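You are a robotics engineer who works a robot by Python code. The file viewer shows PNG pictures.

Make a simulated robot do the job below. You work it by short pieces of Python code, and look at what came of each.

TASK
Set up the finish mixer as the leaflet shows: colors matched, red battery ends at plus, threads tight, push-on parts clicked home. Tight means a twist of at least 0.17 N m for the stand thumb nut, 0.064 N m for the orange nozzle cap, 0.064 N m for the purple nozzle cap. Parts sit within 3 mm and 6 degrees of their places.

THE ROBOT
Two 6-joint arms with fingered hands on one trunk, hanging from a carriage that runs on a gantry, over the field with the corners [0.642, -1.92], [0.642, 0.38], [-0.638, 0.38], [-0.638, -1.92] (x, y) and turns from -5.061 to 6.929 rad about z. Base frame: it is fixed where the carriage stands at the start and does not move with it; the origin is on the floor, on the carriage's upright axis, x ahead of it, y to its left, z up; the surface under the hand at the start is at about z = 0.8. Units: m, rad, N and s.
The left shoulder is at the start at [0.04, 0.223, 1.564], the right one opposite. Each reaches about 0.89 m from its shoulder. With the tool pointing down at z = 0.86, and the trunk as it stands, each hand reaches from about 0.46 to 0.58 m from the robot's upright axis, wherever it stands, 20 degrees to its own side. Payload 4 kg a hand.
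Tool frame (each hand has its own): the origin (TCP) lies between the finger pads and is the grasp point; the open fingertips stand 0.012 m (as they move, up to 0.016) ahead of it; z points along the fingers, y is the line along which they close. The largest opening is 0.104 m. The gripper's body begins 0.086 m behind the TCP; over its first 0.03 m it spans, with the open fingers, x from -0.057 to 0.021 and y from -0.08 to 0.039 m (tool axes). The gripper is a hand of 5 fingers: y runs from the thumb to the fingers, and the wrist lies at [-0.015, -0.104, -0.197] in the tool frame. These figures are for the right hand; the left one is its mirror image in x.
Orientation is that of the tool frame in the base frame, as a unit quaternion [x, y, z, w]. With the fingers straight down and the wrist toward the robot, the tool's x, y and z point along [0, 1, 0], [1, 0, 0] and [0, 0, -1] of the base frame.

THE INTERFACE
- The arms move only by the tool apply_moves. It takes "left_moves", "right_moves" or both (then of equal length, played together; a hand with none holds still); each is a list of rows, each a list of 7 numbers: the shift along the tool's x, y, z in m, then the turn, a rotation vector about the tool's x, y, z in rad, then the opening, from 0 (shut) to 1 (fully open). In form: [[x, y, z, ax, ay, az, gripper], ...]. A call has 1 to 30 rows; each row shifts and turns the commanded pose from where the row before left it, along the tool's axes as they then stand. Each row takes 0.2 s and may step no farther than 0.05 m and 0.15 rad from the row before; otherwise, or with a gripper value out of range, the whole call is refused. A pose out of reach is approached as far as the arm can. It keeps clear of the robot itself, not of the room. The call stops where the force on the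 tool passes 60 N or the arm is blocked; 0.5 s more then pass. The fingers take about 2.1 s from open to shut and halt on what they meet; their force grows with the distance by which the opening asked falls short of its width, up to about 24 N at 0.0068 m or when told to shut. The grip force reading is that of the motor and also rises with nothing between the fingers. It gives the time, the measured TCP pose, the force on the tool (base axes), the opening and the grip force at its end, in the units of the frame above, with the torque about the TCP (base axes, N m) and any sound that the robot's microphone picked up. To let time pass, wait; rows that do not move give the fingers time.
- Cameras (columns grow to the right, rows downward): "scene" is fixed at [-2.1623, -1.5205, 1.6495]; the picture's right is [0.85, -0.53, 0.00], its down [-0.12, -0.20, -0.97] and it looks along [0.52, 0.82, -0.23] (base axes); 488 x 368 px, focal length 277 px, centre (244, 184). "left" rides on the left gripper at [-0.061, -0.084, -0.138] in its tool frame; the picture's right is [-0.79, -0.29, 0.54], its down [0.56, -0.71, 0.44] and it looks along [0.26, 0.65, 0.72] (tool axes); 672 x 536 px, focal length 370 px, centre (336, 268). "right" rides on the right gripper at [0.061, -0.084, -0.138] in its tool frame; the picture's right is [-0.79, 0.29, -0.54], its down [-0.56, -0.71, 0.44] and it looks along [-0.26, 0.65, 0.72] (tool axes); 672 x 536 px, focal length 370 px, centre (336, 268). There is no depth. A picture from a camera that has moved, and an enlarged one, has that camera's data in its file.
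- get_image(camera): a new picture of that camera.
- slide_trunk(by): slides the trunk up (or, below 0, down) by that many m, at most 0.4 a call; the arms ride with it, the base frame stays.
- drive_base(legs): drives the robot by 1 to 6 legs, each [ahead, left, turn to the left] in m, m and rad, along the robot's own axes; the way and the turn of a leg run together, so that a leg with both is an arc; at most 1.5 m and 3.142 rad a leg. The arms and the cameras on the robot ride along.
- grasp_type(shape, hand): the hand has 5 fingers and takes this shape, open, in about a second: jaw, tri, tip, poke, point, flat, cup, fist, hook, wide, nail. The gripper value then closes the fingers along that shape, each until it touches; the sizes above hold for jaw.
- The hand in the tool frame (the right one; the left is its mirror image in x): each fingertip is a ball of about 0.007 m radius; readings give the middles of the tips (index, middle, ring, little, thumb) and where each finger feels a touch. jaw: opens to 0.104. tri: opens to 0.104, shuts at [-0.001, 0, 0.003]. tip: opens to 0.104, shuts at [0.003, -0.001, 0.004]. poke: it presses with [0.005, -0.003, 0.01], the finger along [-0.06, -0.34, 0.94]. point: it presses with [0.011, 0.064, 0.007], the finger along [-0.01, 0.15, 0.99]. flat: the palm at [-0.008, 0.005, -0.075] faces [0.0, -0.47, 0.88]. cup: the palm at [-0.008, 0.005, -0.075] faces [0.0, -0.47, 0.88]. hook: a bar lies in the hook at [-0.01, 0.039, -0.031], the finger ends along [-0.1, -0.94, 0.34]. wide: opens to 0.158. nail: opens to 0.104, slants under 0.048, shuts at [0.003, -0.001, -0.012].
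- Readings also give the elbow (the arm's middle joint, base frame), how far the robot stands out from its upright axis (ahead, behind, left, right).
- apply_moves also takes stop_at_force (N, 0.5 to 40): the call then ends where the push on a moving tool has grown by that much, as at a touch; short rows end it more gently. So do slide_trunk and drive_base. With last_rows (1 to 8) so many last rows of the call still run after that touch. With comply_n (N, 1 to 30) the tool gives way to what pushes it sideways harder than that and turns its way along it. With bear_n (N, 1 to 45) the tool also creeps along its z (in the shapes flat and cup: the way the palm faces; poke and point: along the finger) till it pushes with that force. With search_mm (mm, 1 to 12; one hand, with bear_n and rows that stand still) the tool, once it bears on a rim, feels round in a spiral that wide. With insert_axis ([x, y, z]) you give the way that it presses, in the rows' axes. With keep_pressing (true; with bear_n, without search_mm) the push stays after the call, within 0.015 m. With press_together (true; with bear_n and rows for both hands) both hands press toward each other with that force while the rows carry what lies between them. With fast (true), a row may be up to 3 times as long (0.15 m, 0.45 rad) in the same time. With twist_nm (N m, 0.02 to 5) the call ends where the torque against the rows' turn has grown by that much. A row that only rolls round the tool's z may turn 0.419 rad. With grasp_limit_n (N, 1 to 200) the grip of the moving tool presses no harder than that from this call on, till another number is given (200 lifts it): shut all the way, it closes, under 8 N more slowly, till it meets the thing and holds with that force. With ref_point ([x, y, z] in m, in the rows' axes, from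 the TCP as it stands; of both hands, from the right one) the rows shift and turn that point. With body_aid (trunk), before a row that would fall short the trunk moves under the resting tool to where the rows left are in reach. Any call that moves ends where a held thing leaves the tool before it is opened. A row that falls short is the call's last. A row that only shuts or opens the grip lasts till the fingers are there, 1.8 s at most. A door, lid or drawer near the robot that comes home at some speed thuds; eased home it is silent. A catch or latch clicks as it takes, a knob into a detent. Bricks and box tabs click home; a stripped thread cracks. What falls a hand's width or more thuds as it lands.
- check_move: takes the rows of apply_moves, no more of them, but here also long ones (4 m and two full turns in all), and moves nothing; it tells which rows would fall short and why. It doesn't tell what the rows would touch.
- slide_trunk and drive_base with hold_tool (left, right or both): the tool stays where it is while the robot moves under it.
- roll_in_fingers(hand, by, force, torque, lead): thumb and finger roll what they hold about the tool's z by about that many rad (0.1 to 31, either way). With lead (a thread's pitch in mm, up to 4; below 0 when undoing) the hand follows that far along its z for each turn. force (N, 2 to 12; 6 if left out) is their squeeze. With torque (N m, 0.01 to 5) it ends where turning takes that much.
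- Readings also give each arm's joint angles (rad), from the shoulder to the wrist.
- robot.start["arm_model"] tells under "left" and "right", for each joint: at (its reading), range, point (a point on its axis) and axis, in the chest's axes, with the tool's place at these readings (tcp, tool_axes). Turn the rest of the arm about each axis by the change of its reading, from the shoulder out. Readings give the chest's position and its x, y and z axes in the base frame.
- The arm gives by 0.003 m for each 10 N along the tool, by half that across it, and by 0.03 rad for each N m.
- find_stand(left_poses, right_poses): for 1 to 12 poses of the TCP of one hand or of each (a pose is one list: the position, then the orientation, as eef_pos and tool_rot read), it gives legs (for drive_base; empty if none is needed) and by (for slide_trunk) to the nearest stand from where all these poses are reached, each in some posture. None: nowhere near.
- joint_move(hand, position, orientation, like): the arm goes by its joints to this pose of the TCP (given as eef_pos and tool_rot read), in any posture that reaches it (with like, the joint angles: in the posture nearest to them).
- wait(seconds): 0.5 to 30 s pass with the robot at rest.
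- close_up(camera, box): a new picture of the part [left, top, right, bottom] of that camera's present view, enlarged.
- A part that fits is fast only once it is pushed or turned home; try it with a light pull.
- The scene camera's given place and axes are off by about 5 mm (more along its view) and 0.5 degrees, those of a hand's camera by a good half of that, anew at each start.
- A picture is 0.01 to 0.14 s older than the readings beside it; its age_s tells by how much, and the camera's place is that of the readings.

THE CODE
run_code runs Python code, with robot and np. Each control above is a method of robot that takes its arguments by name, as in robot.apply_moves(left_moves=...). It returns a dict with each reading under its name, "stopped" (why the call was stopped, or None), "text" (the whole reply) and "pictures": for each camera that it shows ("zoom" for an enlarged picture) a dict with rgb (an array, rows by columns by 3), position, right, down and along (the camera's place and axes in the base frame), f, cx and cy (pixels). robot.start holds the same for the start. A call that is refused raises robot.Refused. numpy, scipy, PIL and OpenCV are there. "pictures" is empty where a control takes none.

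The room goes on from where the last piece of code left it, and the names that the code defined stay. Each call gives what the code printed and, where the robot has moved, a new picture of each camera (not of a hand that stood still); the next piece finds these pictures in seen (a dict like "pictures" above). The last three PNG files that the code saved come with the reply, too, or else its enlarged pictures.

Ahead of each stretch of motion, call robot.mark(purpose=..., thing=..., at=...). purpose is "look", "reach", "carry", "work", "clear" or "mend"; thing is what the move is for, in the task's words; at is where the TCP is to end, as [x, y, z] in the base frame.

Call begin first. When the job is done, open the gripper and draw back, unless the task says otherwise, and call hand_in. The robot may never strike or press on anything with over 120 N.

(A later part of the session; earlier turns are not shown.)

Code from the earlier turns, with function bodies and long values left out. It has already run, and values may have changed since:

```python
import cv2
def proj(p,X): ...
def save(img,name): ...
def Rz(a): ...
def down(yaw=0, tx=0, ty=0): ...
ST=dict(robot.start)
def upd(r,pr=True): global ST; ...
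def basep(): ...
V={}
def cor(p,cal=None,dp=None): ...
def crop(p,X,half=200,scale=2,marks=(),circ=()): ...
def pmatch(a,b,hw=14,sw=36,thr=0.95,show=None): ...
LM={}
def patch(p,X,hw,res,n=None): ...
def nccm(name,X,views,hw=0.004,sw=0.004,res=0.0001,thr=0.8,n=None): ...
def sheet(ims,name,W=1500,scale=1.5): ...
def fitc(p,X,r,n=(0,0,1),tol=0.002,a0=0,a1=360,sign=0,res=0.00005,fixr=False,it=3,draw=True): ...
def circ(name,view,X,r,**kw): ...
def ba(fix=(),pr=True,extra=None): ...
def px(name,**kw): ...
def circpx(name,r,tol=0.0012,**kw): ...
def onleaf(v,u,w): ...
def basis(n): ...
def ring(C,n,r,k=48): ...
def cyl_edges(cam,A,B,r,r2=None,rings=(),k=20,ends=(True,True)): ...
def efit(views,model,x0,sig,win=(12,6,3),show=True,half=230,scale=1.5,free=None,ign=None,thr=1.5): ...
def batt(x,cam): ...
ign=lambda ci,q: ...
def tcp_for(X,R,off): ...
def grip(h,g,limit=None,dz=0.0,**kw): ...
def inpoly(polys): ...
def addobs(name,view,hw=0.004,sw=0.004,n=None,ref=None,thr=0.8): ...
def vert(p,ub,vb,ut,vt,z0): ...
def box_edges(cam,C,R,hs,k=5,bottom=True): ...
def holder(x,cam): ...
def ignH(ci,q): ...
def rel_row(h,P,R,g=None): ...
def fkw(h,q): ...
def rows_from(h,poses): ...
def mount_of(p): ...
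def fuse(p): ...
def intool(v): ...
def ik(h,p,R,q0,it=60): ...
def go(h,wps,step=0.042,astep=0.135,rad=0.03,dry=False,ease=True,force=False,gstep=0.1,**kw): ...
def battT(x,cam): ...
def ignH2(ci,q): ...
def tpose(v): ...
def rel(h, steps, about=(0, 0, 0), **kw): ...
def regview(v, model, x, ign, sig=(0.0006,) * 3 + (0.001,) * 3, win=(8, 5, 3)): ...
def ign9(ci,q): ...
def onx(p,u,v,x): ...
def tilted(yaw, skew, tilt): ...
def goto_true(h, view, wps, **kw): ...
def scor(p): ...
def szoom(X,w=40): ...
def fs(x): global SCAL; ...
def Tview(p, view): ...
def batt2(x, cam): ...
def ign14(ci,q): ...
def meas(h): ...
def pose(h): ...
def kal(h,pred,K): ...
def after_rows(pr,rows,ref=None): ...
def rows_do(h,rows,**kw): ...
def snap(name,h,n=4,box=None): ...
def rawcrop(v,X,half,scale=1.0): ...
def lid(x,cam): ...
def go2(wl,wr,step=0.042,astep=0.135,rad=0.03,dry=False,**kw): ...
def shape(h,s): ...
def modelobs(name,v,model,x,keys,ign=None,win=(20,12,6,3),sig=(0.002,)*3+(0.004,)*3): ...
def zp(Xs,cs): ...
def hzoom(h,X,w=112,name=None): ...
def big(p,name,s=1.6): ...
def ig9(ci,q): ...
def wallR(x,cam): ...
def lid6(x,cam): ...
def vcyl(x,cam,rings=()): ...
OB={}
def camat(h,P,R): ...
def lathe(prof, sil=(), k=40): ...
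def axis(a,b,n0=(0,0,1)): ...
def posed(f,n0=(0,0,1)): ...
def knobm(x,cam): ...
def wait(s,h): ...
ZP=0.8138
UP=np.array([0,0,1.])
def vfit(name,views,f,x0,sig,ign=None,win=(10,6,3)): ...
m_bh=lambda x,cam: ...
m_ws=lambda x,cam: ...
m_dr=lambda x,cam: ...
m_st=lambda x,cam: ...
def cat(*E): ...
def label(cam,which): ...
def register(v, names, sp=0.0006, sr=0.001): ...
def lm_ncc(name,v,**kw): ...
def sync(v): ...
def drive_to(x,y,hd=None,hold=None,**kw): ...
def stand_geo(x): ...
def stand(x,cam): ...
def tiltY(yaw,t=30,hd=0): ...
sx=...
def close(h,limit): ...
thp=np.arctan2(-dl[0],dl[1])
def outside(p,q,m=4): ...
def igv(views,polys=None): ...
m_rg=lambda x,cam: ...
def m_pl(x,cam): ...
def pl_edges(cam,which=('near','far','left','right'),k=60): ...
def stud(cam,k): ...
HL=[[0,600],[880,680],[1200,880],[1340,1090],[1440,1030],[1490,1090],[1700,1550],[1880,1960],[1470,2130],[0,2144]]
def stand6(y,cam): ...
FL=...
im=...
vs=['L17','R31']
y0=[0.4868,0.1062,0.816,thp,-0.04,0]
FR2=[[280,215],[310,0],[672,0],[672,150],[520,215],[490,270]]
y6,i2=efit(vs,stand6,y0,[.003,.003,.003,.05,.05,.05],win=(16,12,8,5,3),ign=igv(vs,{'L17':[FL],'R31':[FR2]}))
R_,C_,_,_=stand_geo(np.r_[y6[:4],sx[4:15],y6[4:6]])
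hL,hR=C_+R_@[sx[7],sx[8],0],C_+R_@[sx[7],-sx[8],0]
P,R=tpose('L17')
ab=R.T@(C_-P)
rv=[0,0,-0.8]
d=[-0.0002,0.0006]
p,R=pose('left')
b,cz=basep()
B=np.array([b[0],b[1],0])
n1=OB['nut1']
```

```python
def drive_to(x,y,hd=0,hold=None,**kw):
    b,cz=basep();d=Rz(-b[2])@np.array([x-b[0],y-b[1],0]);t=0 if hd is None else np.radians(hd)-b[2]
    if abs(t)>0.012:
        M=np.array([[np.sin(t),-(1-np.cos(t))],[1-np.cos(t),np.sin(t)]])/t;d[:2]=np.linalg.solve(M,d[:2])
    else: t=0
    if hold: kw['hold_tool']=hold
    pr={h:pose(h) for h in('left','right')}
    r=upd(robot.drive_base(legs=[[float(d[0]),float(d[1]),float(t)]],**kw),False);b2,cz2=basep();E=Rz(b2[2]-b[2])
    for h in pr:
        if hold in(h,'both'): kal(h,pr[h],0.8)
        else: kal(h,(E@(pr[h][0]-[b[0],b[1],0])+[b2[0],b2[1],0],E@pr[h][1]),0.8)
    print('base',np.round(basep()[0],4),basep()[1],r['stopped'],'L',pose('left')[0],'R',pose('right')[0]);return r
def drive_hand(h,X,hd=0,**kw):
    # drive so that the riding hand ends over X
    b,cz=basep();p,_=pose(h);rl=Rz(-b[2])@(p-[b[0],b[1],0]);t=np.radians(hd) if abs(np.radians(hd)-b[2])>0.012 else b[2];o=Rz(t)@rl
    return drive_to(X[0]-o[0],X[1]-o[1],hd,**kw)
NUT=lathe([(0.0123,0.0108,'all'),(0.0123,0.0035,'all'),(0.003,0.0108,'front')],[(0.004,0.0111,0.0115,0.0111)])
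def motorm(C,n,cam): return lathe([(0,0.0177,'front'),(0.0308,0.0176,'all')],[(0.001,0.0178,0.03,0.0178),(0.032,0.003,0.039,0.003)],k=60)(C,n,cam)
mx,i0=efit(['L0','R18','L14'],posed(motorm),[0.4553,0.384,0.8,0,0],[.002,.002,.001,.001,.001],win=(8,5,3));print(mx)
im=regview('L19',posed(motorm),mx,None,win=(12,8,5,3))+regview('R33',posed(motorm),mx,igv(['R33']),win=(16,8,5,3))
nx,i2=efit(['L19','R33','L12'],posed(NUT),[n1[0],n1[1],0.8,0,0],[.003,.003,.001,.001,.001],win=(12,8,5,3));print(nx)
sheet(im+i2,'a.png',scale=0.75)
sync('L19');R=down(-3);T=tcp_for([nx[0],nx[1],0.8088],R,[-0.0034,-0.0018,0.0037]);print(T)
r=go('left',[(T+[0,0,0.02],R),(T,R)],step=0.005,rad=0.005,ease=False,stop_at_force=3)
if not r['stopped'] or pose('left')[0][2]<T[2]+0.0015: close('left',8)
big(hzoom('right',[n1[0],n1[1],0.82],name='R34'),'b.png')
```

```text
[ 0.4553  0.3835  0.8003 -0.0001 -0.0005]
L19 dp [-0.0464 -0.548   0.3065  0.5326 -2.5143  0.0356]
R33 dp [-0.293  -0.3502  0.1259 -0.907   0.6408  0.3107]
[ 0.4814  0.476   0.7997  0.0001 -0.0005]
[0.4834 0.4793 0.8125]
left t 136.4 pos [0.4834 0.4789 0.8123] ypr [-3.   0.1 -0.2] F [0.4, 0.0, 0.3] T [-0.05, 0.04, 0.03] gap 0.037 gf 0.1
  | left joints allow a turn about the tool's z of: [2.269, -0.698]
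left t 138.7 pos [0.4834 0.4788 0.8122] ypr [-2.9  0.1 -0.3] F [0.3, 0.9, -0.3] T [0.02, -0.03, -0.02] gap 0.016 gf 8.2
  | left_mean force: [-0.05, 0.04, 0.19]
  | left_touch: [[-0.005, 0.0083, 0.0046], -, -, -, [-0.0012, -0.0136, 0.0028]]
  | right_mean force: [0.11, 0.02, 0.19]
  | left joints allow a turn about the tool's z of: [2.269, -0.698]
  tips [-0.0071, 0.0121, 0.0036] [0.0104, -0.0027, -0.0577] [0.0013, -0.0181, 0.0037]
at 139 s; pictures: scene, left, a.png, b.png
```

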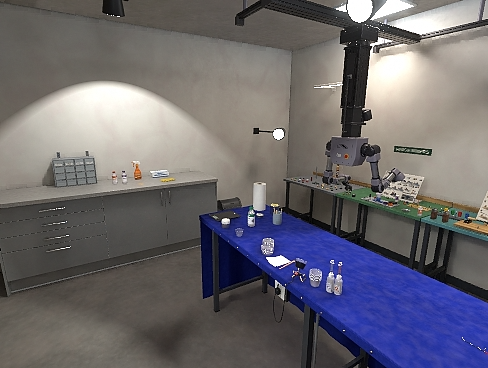

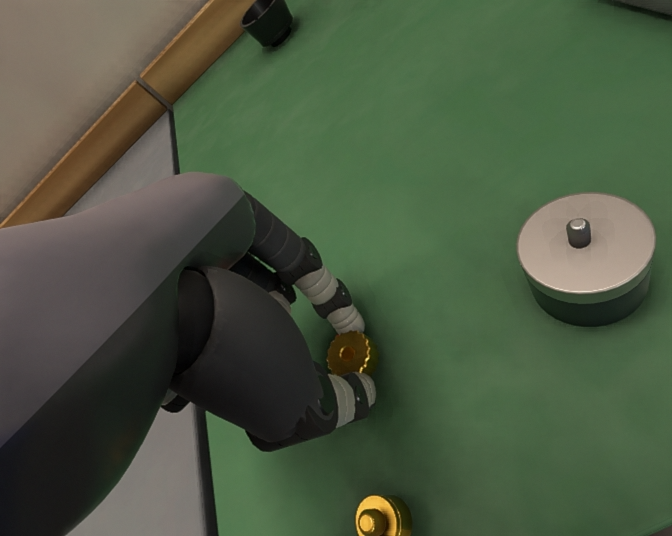

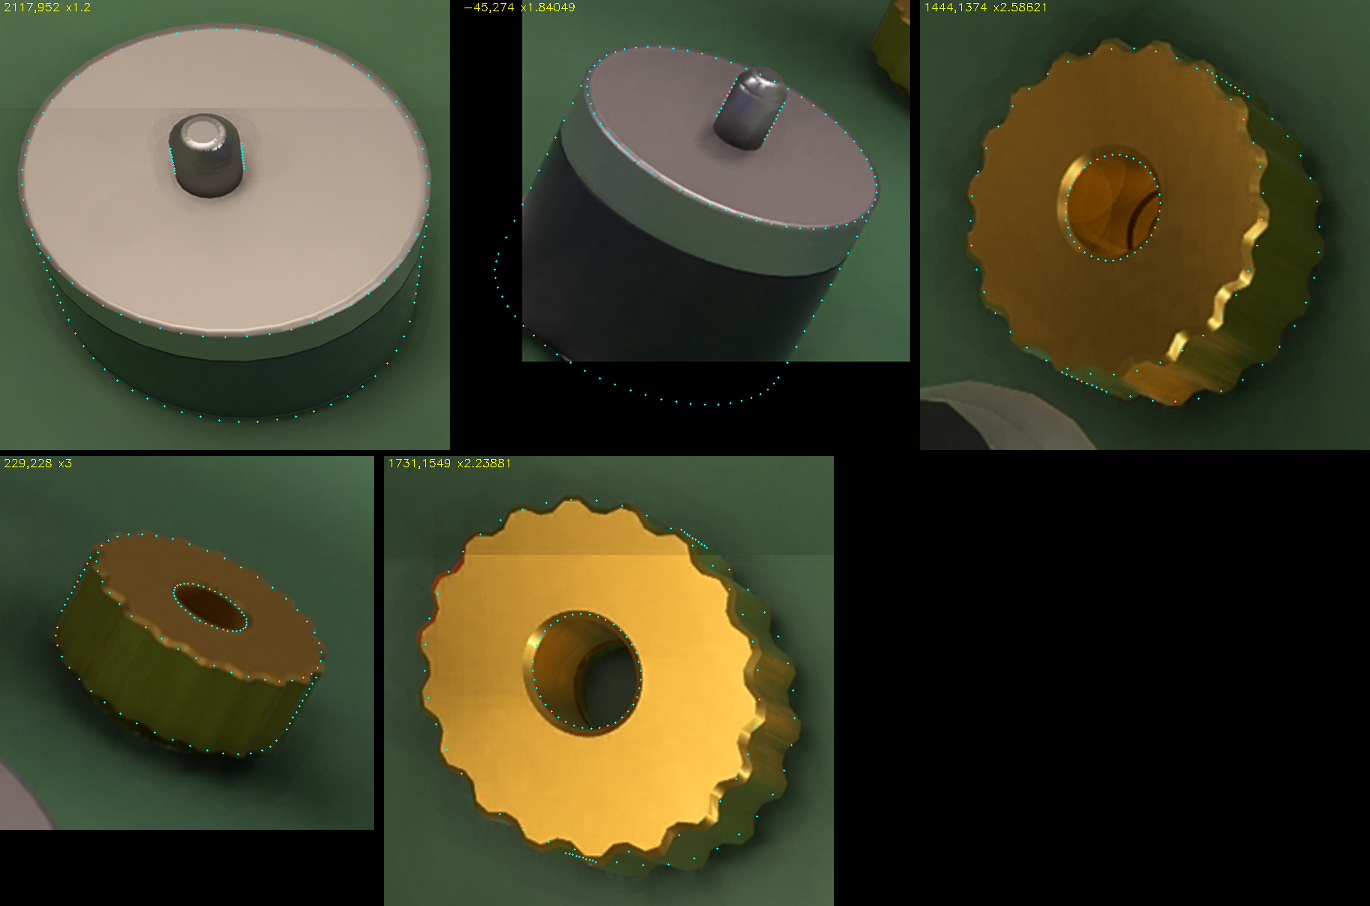

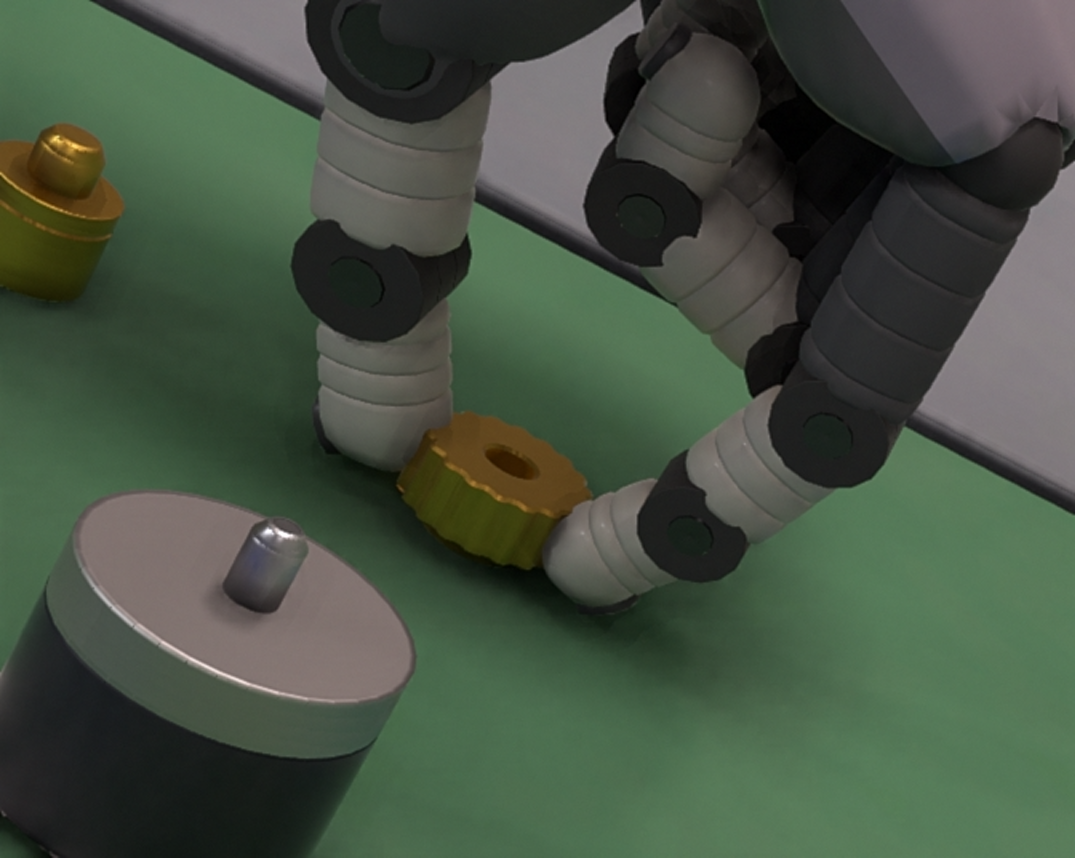

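```python
p,R=pose('left');noff=np.array([-0.003,-0.0026,0.012]);sL=LM['studL']
T=tcp_for([sL[0],sL[1],0.8335],down(-3),noff);print(T)
robot.mark(purpose='carry',thing='first thumb nut',at=list(T))
go('left',[(p+[0,0,0.066],R)],step=0.03)
drive_hand('left',T)
go('left',[(T,down(-3))],step=0.02)
snap('L20','left')
big(hzoom('right',[sL[0],sL[1],0.84],name='R35'),'a.png')
save(V['L20']['rgb'][900:1900,1100:2200],'b.png')
```

```text
[0.4861 0.159  0.8455]
left t 139.9 pos [0.4831 0.4786 0.8783] ypr [-2.9  0.1 -0.3] F [-0.1, 0.3, -0.7] T [0.02, 0.02, 0.04] gap 0.016 gf 8.1
  | left_touch: [[-0.0052, 0.0081, 0.005], -, -, -, [-0.0006, -0.0139, 0.0035]]
  | left joints allow a turn about the tool's z of: [1.745, -0.524]
base [ 0.0607 -0.1041  0.0061] 1.3741 None L [0.4854 0.1628 0.8784] R [ 0.5306 -0.2226  0.9756]
left t 143.2 pos [0.4862 0.1595 0.8454] ypr [-3.   0.   0.1] F [-0.3, 0.6, -1.2] T [0.01, 0.02, 0.0] gap 0.0171 gf 8.0
  | left_touch: [[-0.005, 0.0075, 0.0037], -, -, -, [-0.0001, -0.0128, 0.0014]]
  | left joints allow a turn about the tool's z of: [1.92, -0.524]
at 143 s; pictures: scene, right, left, a.png, b.png
```

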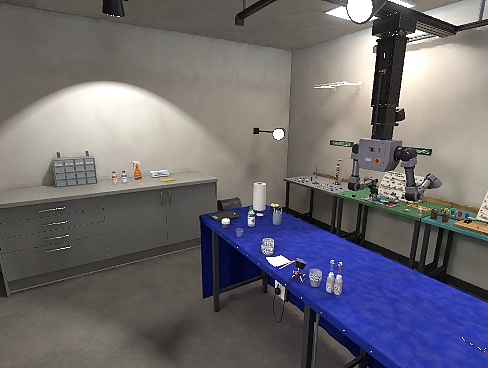

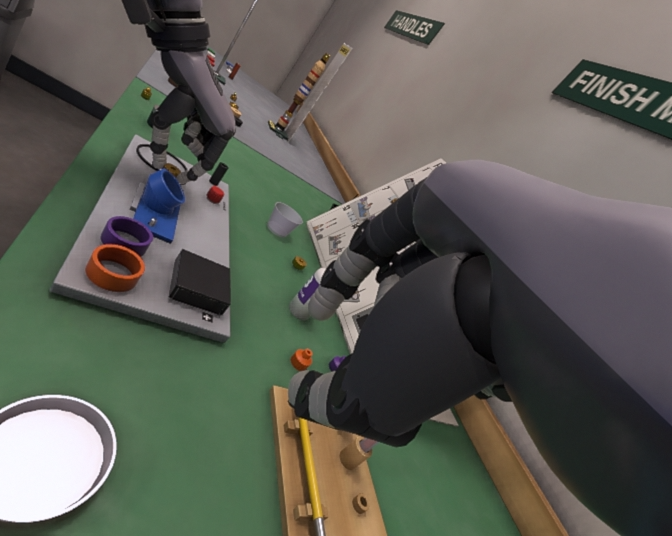

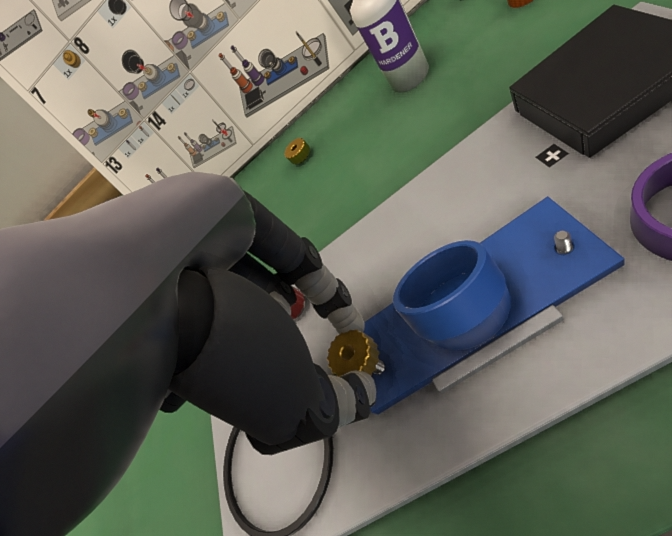

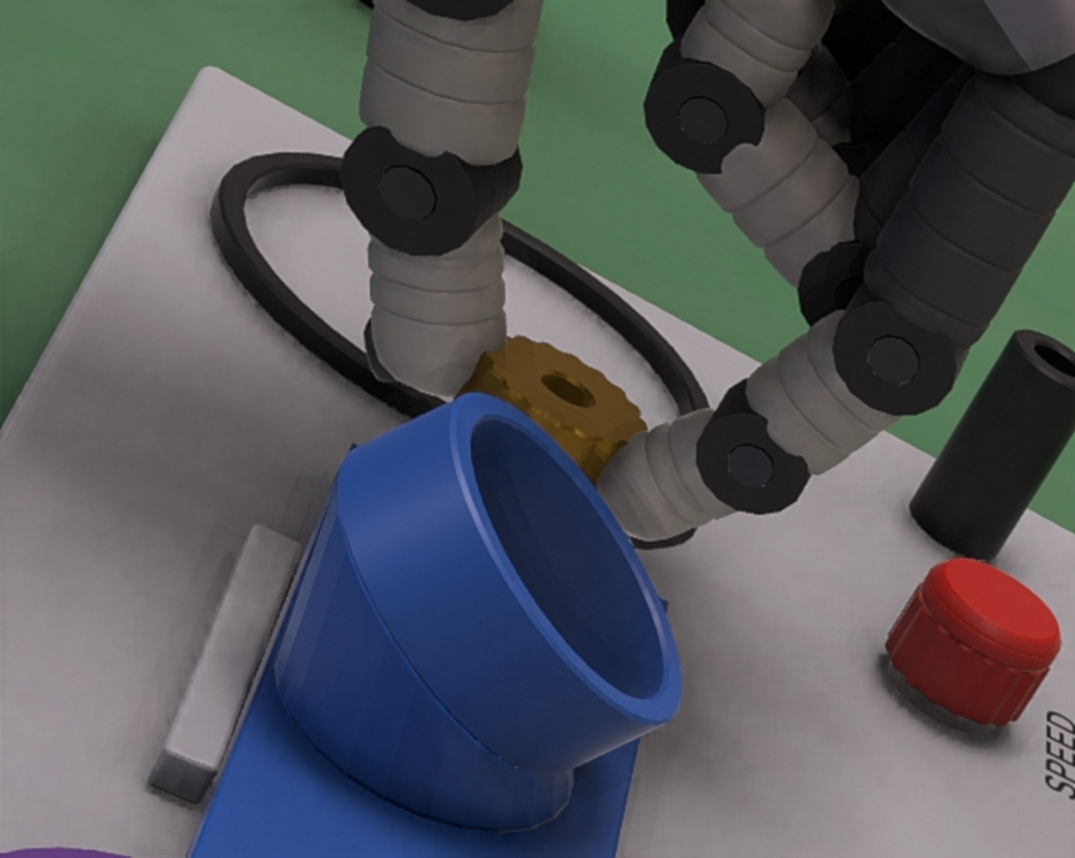

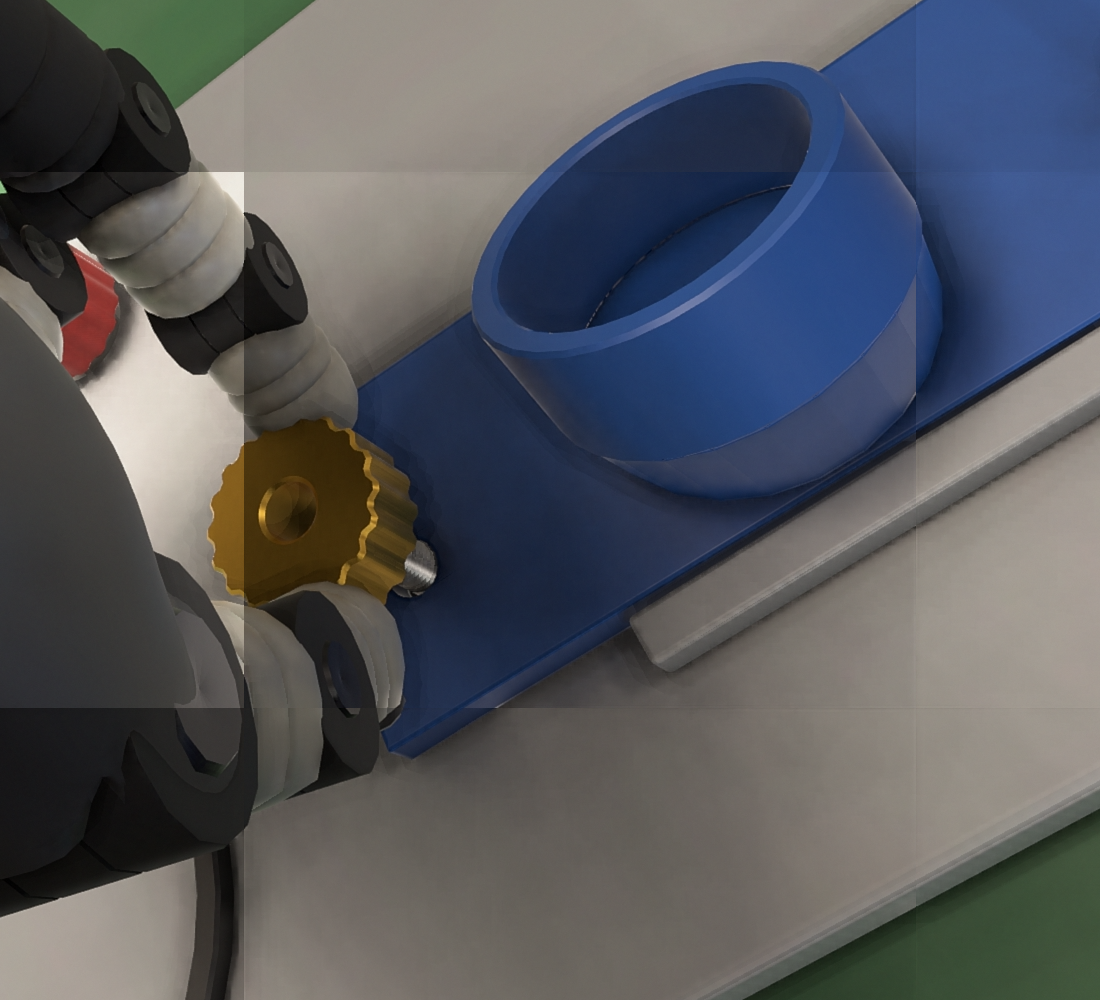

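```python
import inspect
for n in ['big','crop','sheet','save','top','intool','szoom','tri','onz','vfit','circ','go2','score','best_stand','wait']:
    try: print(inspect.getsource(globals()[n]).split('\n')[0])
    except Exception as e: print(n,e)
big(V['L20'],'a.png'); big(V['R35'],'b.png')
```

```text
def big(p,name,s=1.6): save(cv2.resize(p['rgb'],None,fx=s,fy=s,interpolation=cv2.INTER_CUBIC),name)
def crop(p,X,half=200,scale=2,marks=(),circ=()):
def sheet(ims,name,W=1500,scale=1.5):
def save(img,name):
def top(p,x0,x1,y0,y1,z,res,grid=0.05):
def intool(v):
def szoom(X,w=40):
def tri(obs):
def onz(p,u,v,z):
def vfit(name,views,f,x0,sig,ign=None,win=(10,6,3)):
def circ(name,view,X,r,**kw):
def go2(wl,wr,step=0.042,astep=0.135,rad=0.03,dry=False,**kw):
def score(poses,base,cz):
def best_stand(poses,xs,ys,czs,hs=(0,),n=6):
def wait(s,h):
at 143 s; pictures: b.png
```

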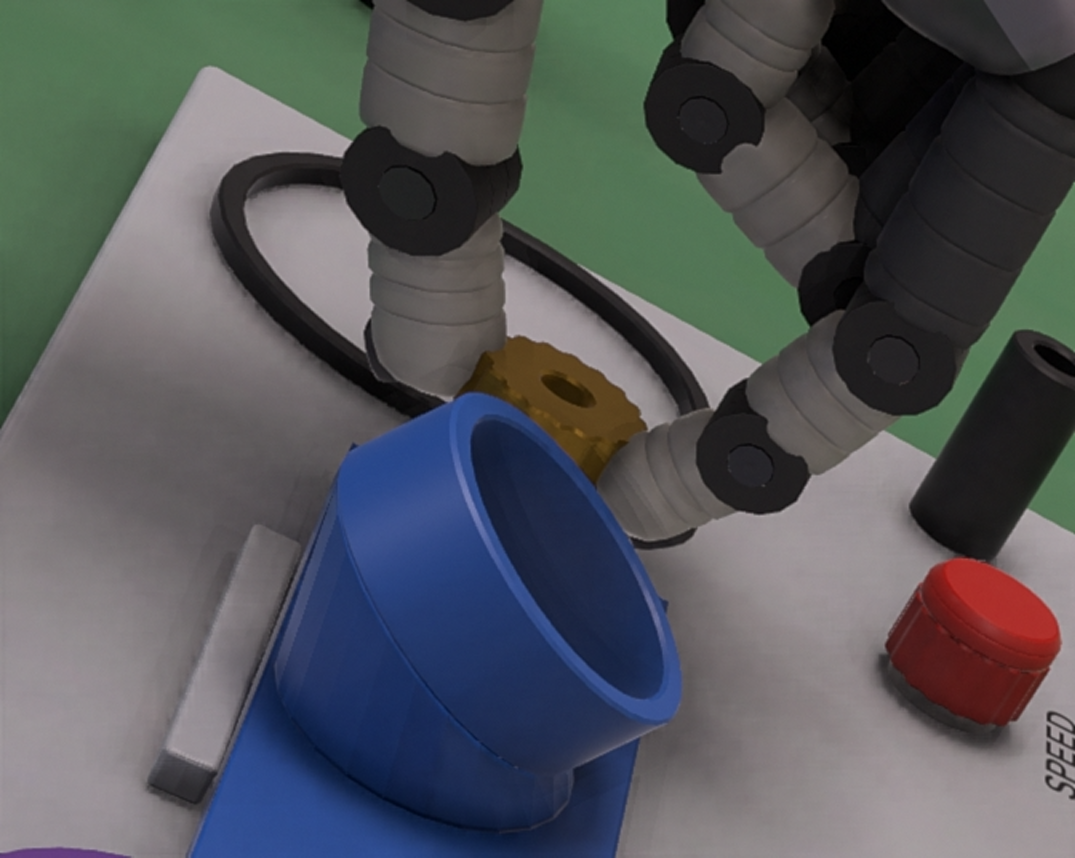

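```python
print(V['L20']['rgb'].shape, V['R35']['rgb'].shape)
big(V['L20'],'a.png',0.55)
for k in OB: print(k,OB[k])
print(LM['studL'],LM['studR'])
```

```text
(2144, 2688, 3) (536, 672, 3)
knob [0.5263 0.4862 0.8    0.011  0.0144]
nut1 [0.482  0.4761 0.8    0.0111 0.0124]
hub [0.4197 0.4919 0.8    0.0079 0.0134]
motor [0.4553 0.384  0.8002 0.0177 0.0306]
nut2 [0.7076 0.1405 0.7999 0.011  0.0123]
shaft [0.554  0.1928 0.8161 0.0029 0.009 ]
bh [0.5548 0.2505 0.0358 0.0079]
ws [0.5538 0.1925 0.0024 0.0087]
dr [0.4765 0.2323 0.003  0.0369 0.0333]
studL [0.4829 0.1578 0.0105 0.003  0.002 ]
studR [0.4813 0.0562 0.016  0.0019 0.002 ]
rgP [0.463  0.0144 0.0181 0.0207 0.017 ]
rgO [ 0.4621 -0.0355  0.0181  0.0209  0.017 ]
pl [ 0.5045  0.106  -0.0176  0.0752  0.1714]
[0.4834 0.1562 0.8287] [0.4816 0.0562 0.8289]
at 143 s; pictures: a.png
```

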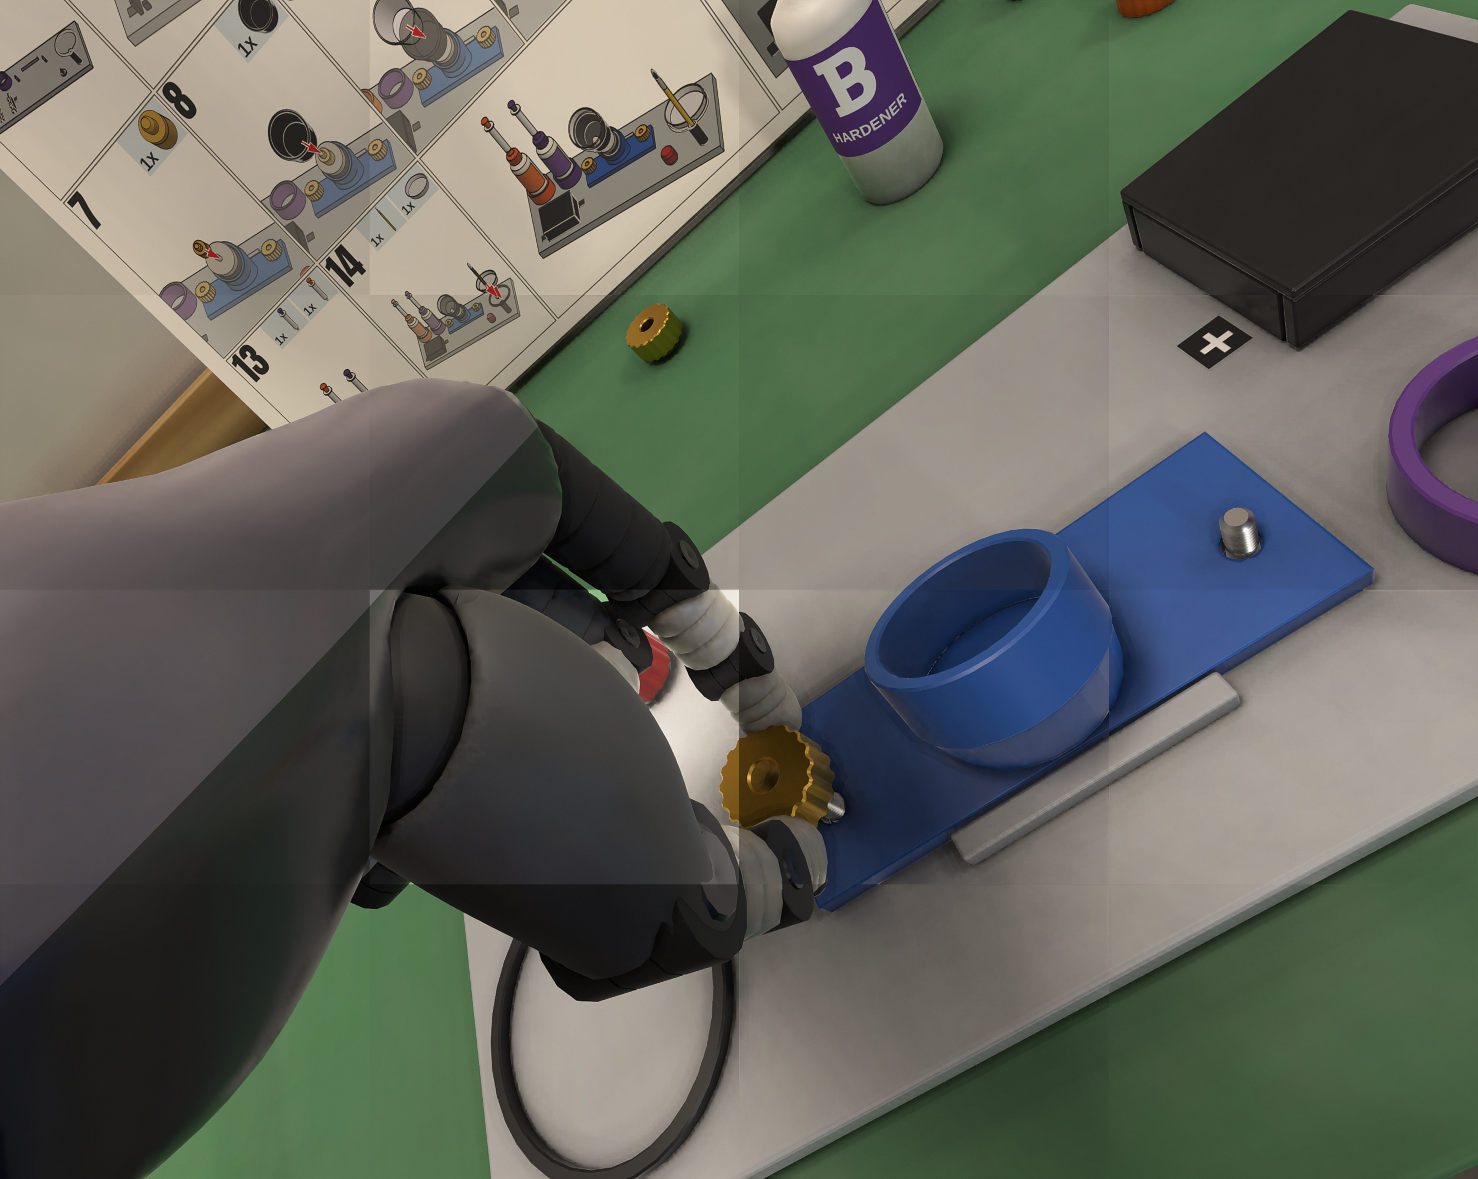

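```python
hp=np.array([(0,480),(400,370),(545,395),(785,630),(845,760),(850,830),(835,900),(745,965),(590,1010),(350,915),(140,1179),(0,1179)])/0.55
mL=lambda x,cam:cat(m_rg(OB['rgP'],cam),m_dr(OB['dr'],cam),label(cam,'L'),stud(cam,'studR'),pl_edges(cam,('near','far','left')))
for w in 'LR':
    P,_=label(V['L20']['position'],w);print(w,P.mean(0),proj(cor(V['L20']),P.mean(0))*0.55)
imL=regview('L20',mL,None,igv(['L20'],{'L20':[hp]}))
rp=[np.array([(340,0),(545,0),(530,200),(510,335),(650,420),(640,380),(690,400),(780,310),(640,130),(660,0),(1075,0),(1075,230),(960,400),(740,520),(690,540),(690,720),(620,857),(190,857),(280,650),(340,440),(370,370)])/1.6]
mR=lambda x,cam:cat(m_dr(OB['dr'],cam),m_bh(OB['bh'],cam),pl_edges(cam,('near','far','left')))
imR=regview('R35',mR,None,igv(['R35'],{'R35':rp}))
sheet(imL+imR,'a.png',scale=1.2)
```

```text
L [0.5271 0.0263 0.8138] [1212.9869  348.3804]
R [ 0.5509 -0.0503  0.8138] [1439.973    77.2438]
L20 dp [-0.0979  0.1933  0.7519  2.5922 -1.8654 -0.8097]
R35 dp [ 0.5826 -0.7974 -0.8341  2.0923 -0.2588  0.9084]
at 143 s; pictures: a.png
```

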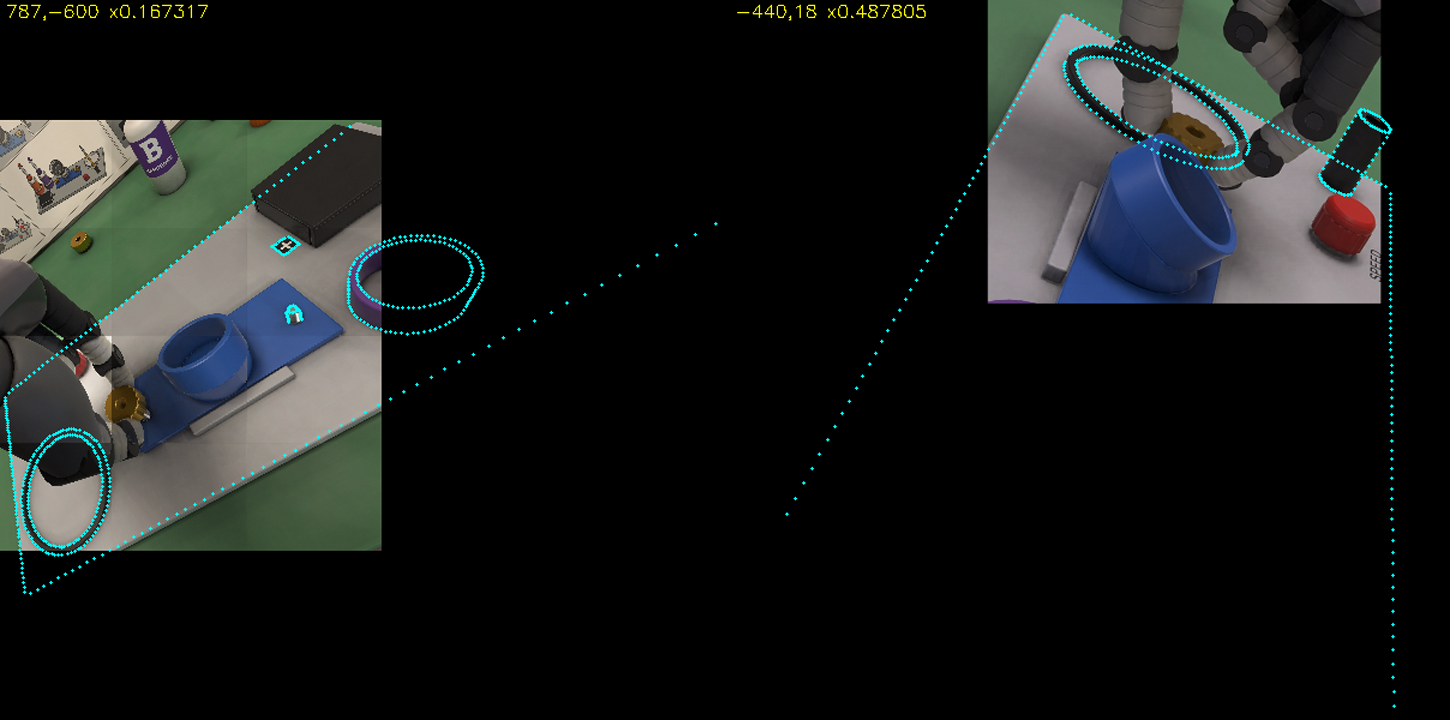

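```python
pl={'L20':[np.array([(700,800),(745,822),(800,815),(830,835),(830,900),(700,900)])/0.55,np.array([(735,690),(745,728),(785,722),(803,728),(800,680)])/0.55],
'R35':[np.array([(440,400),(465,392),(500,398),(560,440),(598,485),(620,440),(650,420),(700,410),(700,720),(300,720)])/1.6,np.array([(370,300),(510,300),(505,342),(480,355),(460,392),(380,390)])/1.6]}
vs=['L20','R35']
P,R=tpose('L20');C0=P+R@noff
x,im=efit(vs,posed(NUT),[*C0,0,0],[0.002]*3+[0.08]*2,win=(10,6,3),ign=igv(vs,pl))
print(x,np.degrees(x[3:]),axis(x[3],x[4]),'vs stud',(x[:3]-LM['studL'])*1e3,'off',R.T@(x[:3]-P))
im.append(crop(cor(V['L20']),LM['studL'],120,2.5))
Ps,_=stud(cor(V['L20'])['position'],'studL');c=proj(cor(V['L20']),LM['studL'])
for a in (proj(cor(V['L20']),Ps)-[int(c[0])-120,int(c[1])-120])*2.5: cv2.circle(im[-1],(int(a[0]),int(a[1])),1,(0,255,255),-1)
sheet(im,'a.png',scale=1)
```

```text
[0.484  0.1574 0.8338 0.0178 0.0205] [1.0212 1.1742] [0.0178 0.0205 0.9996] vs stud [0.6085 1.1786 5.0034] off [-0.0025 -0.0021  0.0124]
at 143 s; pictures: a.png
```

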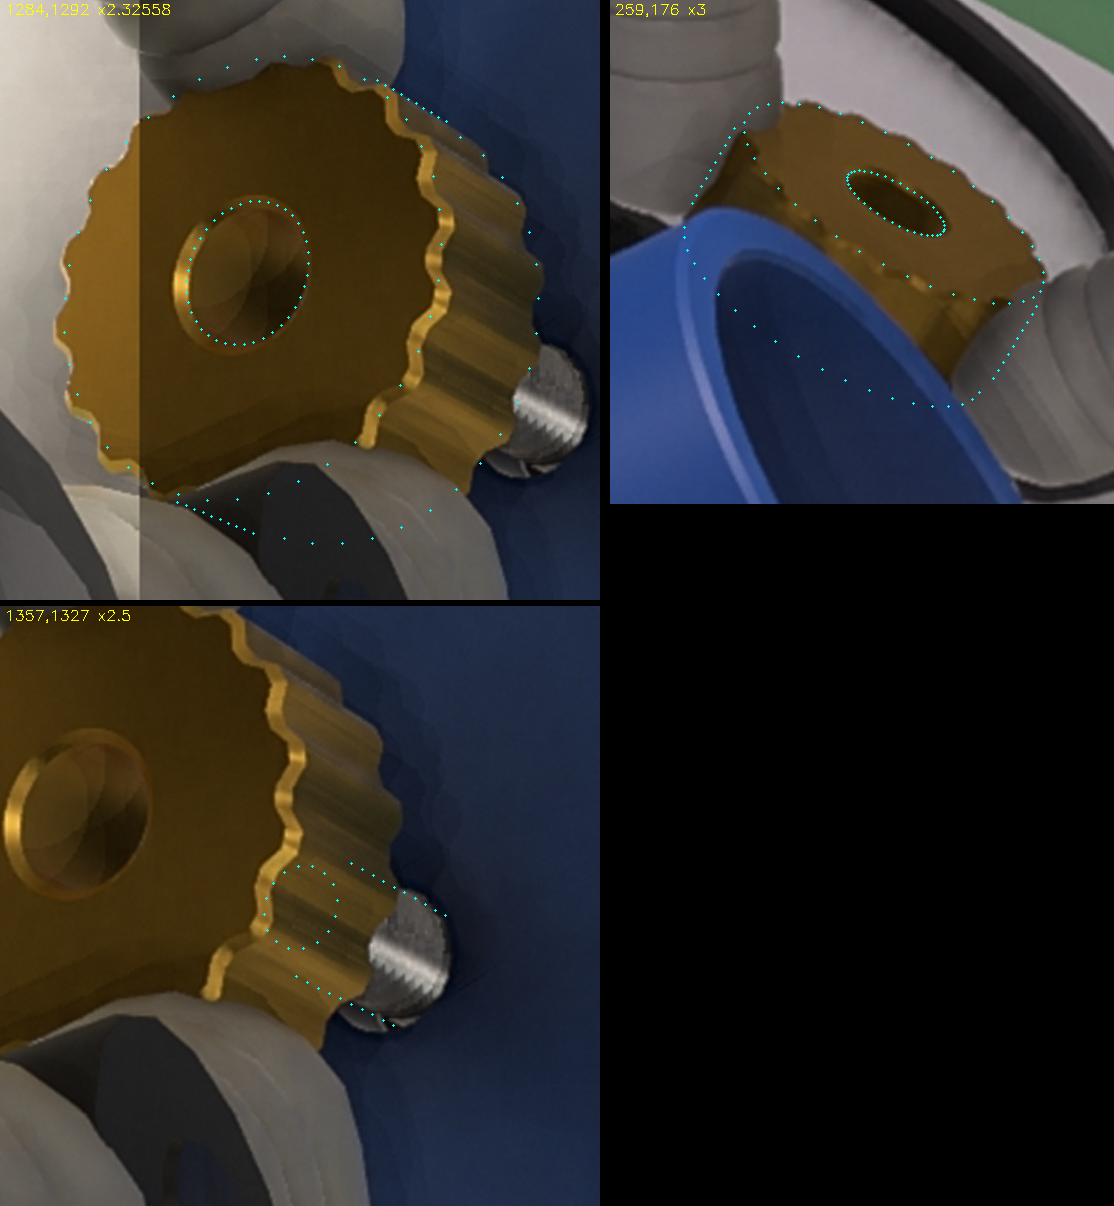

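```python
noff=R.T@(x[:3]-P);sync('L20')
rv=np.degrees(np.cross(axis(x[3],x[4]),UP));d=LM['studL']-x[:3]
robot.mark(purpose='carry',thing='stand thumb nut',at=[0.4857,0.158,0.838])
r=rel('left',[([d[0],d[1],-0.002],rv),([d[0],d[1],-0.010],rv)],about=noff,step=0.003,ease=False,rad=0.001,stop_at_force=2.5)
p,R=pose('left');print('nut bottom',p+R@noff)
```

```text
left t 144.3 pos [0.4853 0.1581 0.8363] ypr [-3.1 -1.1  1.3] F [0.1, 0.2, -0.5] T [0.02, 0.06, 0.0] gap 0.0171 gf 7.8
  | left_touch: [[-0.0055, 0.0076, 0.0042], -, -, -, [-0.0024, -0.0131, 0.0025]]
  | left joints allow a turn about the tool's z of: [2.094, -0.524]
nut bottom [0.4834 0.156  0.8238]
at 144 s; pictures: scene, left
```

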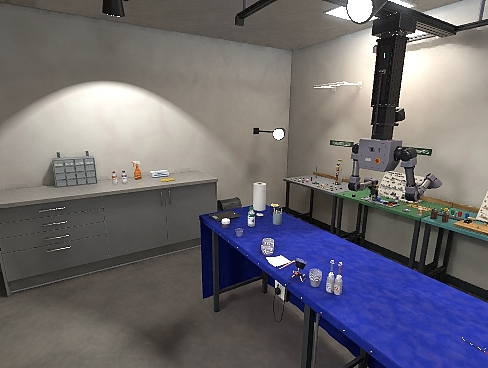

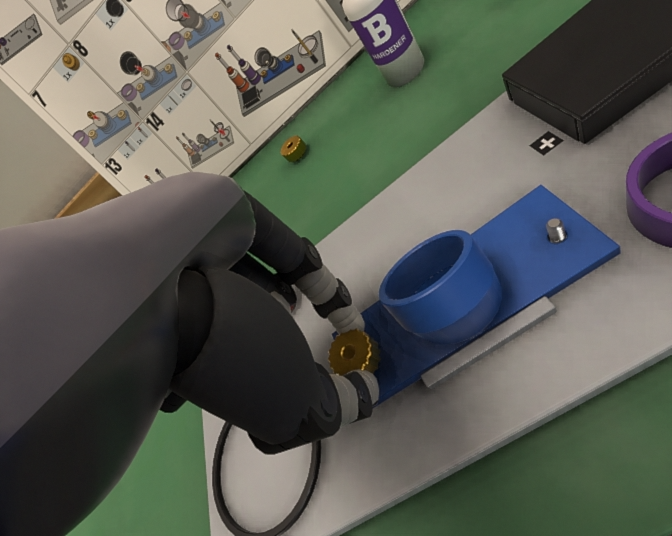

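```python
robot.mark(purpose='carry',thing='stand thumb nut',at=[0.4853,0.158,0.833])
r=rel('left',[([0,0,-0.0045],0)],about=noff,step=0.0012,ease=False,stop_at_force=2.0)
p,R=pose('left');print('nut bottom',p+R@noff)
z=hzoom('left',p+R@noff,112,'L21');z2=hzoom('right',p+R@noff,112,'R36')
sheet([z['rgb'],z2['rgb']],'a.png',scale=1)
```

```text
left t 145.3 pos [0.4853 0.1577 0.8357] ypr [-3.  -1.1  1.2] F [0.3, -0.4, -0.9] T [0.0, -0.01, 0.02] gap 0.0171 gf 7.8
  STOPPED: stopped in row 2 (left hand): the force on the tool changed by as much as was asked; the commanded pose now lies on the row's line, as far along as the tool got
  | left_touch: [[-0.0065, 0.008, 0.0041], -, -, -, [-0.0008, -0.0124, 0.0017]]
  | left joints allow a turn about the tool's z of: [2.094, -0.524]
  | stopped in row 2 (left hand): the force on the tool changed by as much as was asked; the commanded pose now lies on the row's line, as far along as the tool got
nut bottom [0.4834 0.1556 0.8233]
at 145 s; pictures: scene, a.png
```

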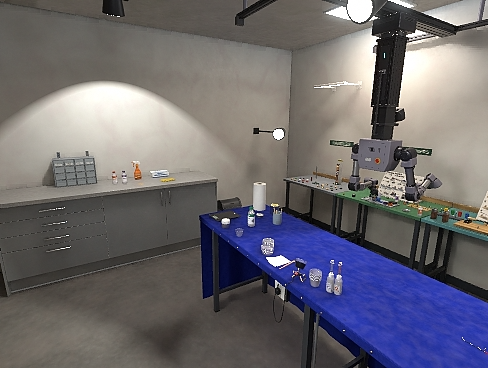

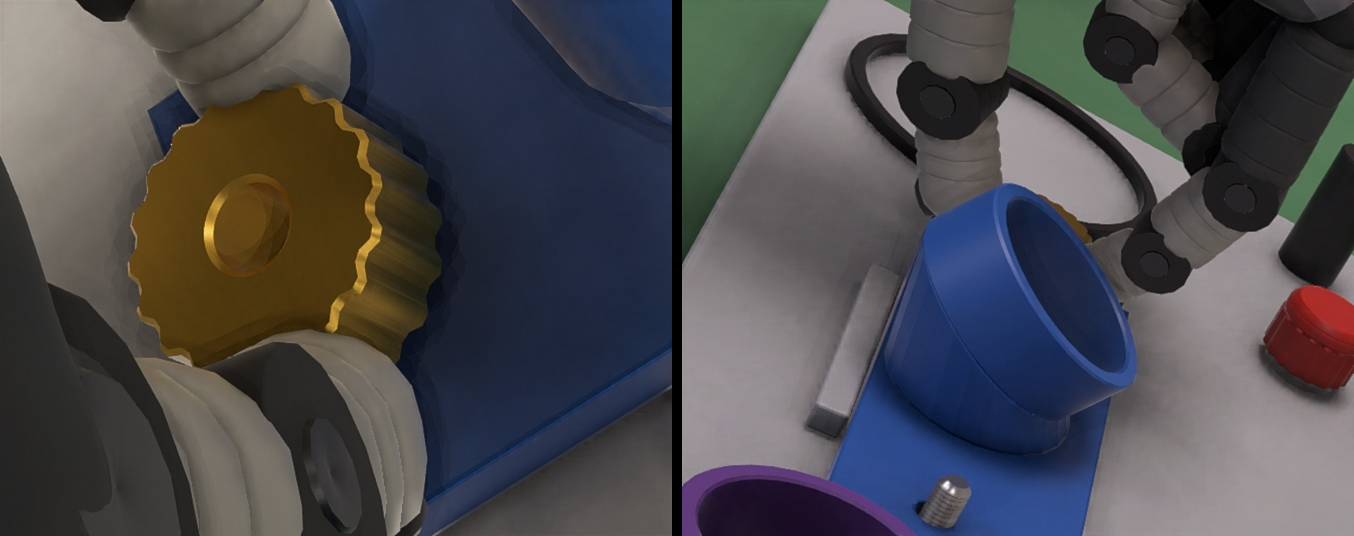

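```python
robot.mark(purpose='work',thing='stand thumb nut',at=[0.4853,0.1577,0.8335])
r=upd(robot.roll_in_fingers(hand='left',by=28,force=7,torque=0.22,lead=0.7))
kal('left',None,1)
p,R=pose('left')
z=hzoom('left',LM['studL'],112,'L22');z2=hzoom('right',LM['studL'],112,'R37')
sheet([z['rgb'],z2['rgb']],'a.png',scale=1)
```

```text
t: 167.7
left_eef_pos: [0.4856, 0.1568, 0.849]
left_tool_rot: [1.0, 0.006, 0.009, -0.001]
left_ft_force: [0.5, -0.5, -0.5]
left_mean force: [-0.32, 0.01, 0.07]
left_wrist_torque: [-0.01, -0.02, -0.01]
left_finger_gap: 0.0001
left_grip_force: 15.3
left_shape: tip
left_fingertips: [[-0.006, 0.002, 0.0032], [0.0098, -0.0015, -0.0577], [0.0275, -0.0054, -0.0652], [0.0427, -0.0067, -0.0698], [0.0033, -0.002, 0.0009]]
left_joint angles: [0.152, 0.258, 0.0, 1.623, 0.911, -1.707, -1.443]
left_elbow: [0.1786, 0.2066, 1.0493]
right_eef_pos: [0.5303, -0.223, 0.9755]
right_tool_rot: [0.168, 0.962, 0.213, 0.036]
right_ft_force: [-0.4, 0.2, 0.0]
right_mean force: [0.15, 0.17, -0.07]
right_wrist_torque: [0.01, -0.02, 0.03]
right_finger_gap: 0.0247
right_grip_force: 0.0
right_shape: tip
right_fingertips: [[0.0063, 0.0191, 0.0043], [-0.0097, -0.0039, -0.047], [-0.0257, -0.0069, -0.0549], [-0.0422, -0.0099, -0.062], [0.0001, -0.0213, 0.0032]]
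right_joint angles: [0.113, 0.134, 0.0, 1.939, 1.103, -1.48, -0.956]
right_elbow: [0.1739, -0.3741, 1.0382]
trunk travel left (down, up): [-0.548, 0.252]
robot x, y, heading: [0.06, -0.1048, 0.002]
stands out: [0.523, 0.094, 0.415, 0.341]
chest position: [0.0606, -0.1044, 1.3741]
chest axes: [[1.0, 0.0062, 0.0], [-0.0062, 1.0, 0.0], [0.0, 0.0, 1.0]]
fingers rolled: 0.733
strokes: 2
stopped: the grip shut on nothing
at 168 s; pictures: scene, left, a.png
```

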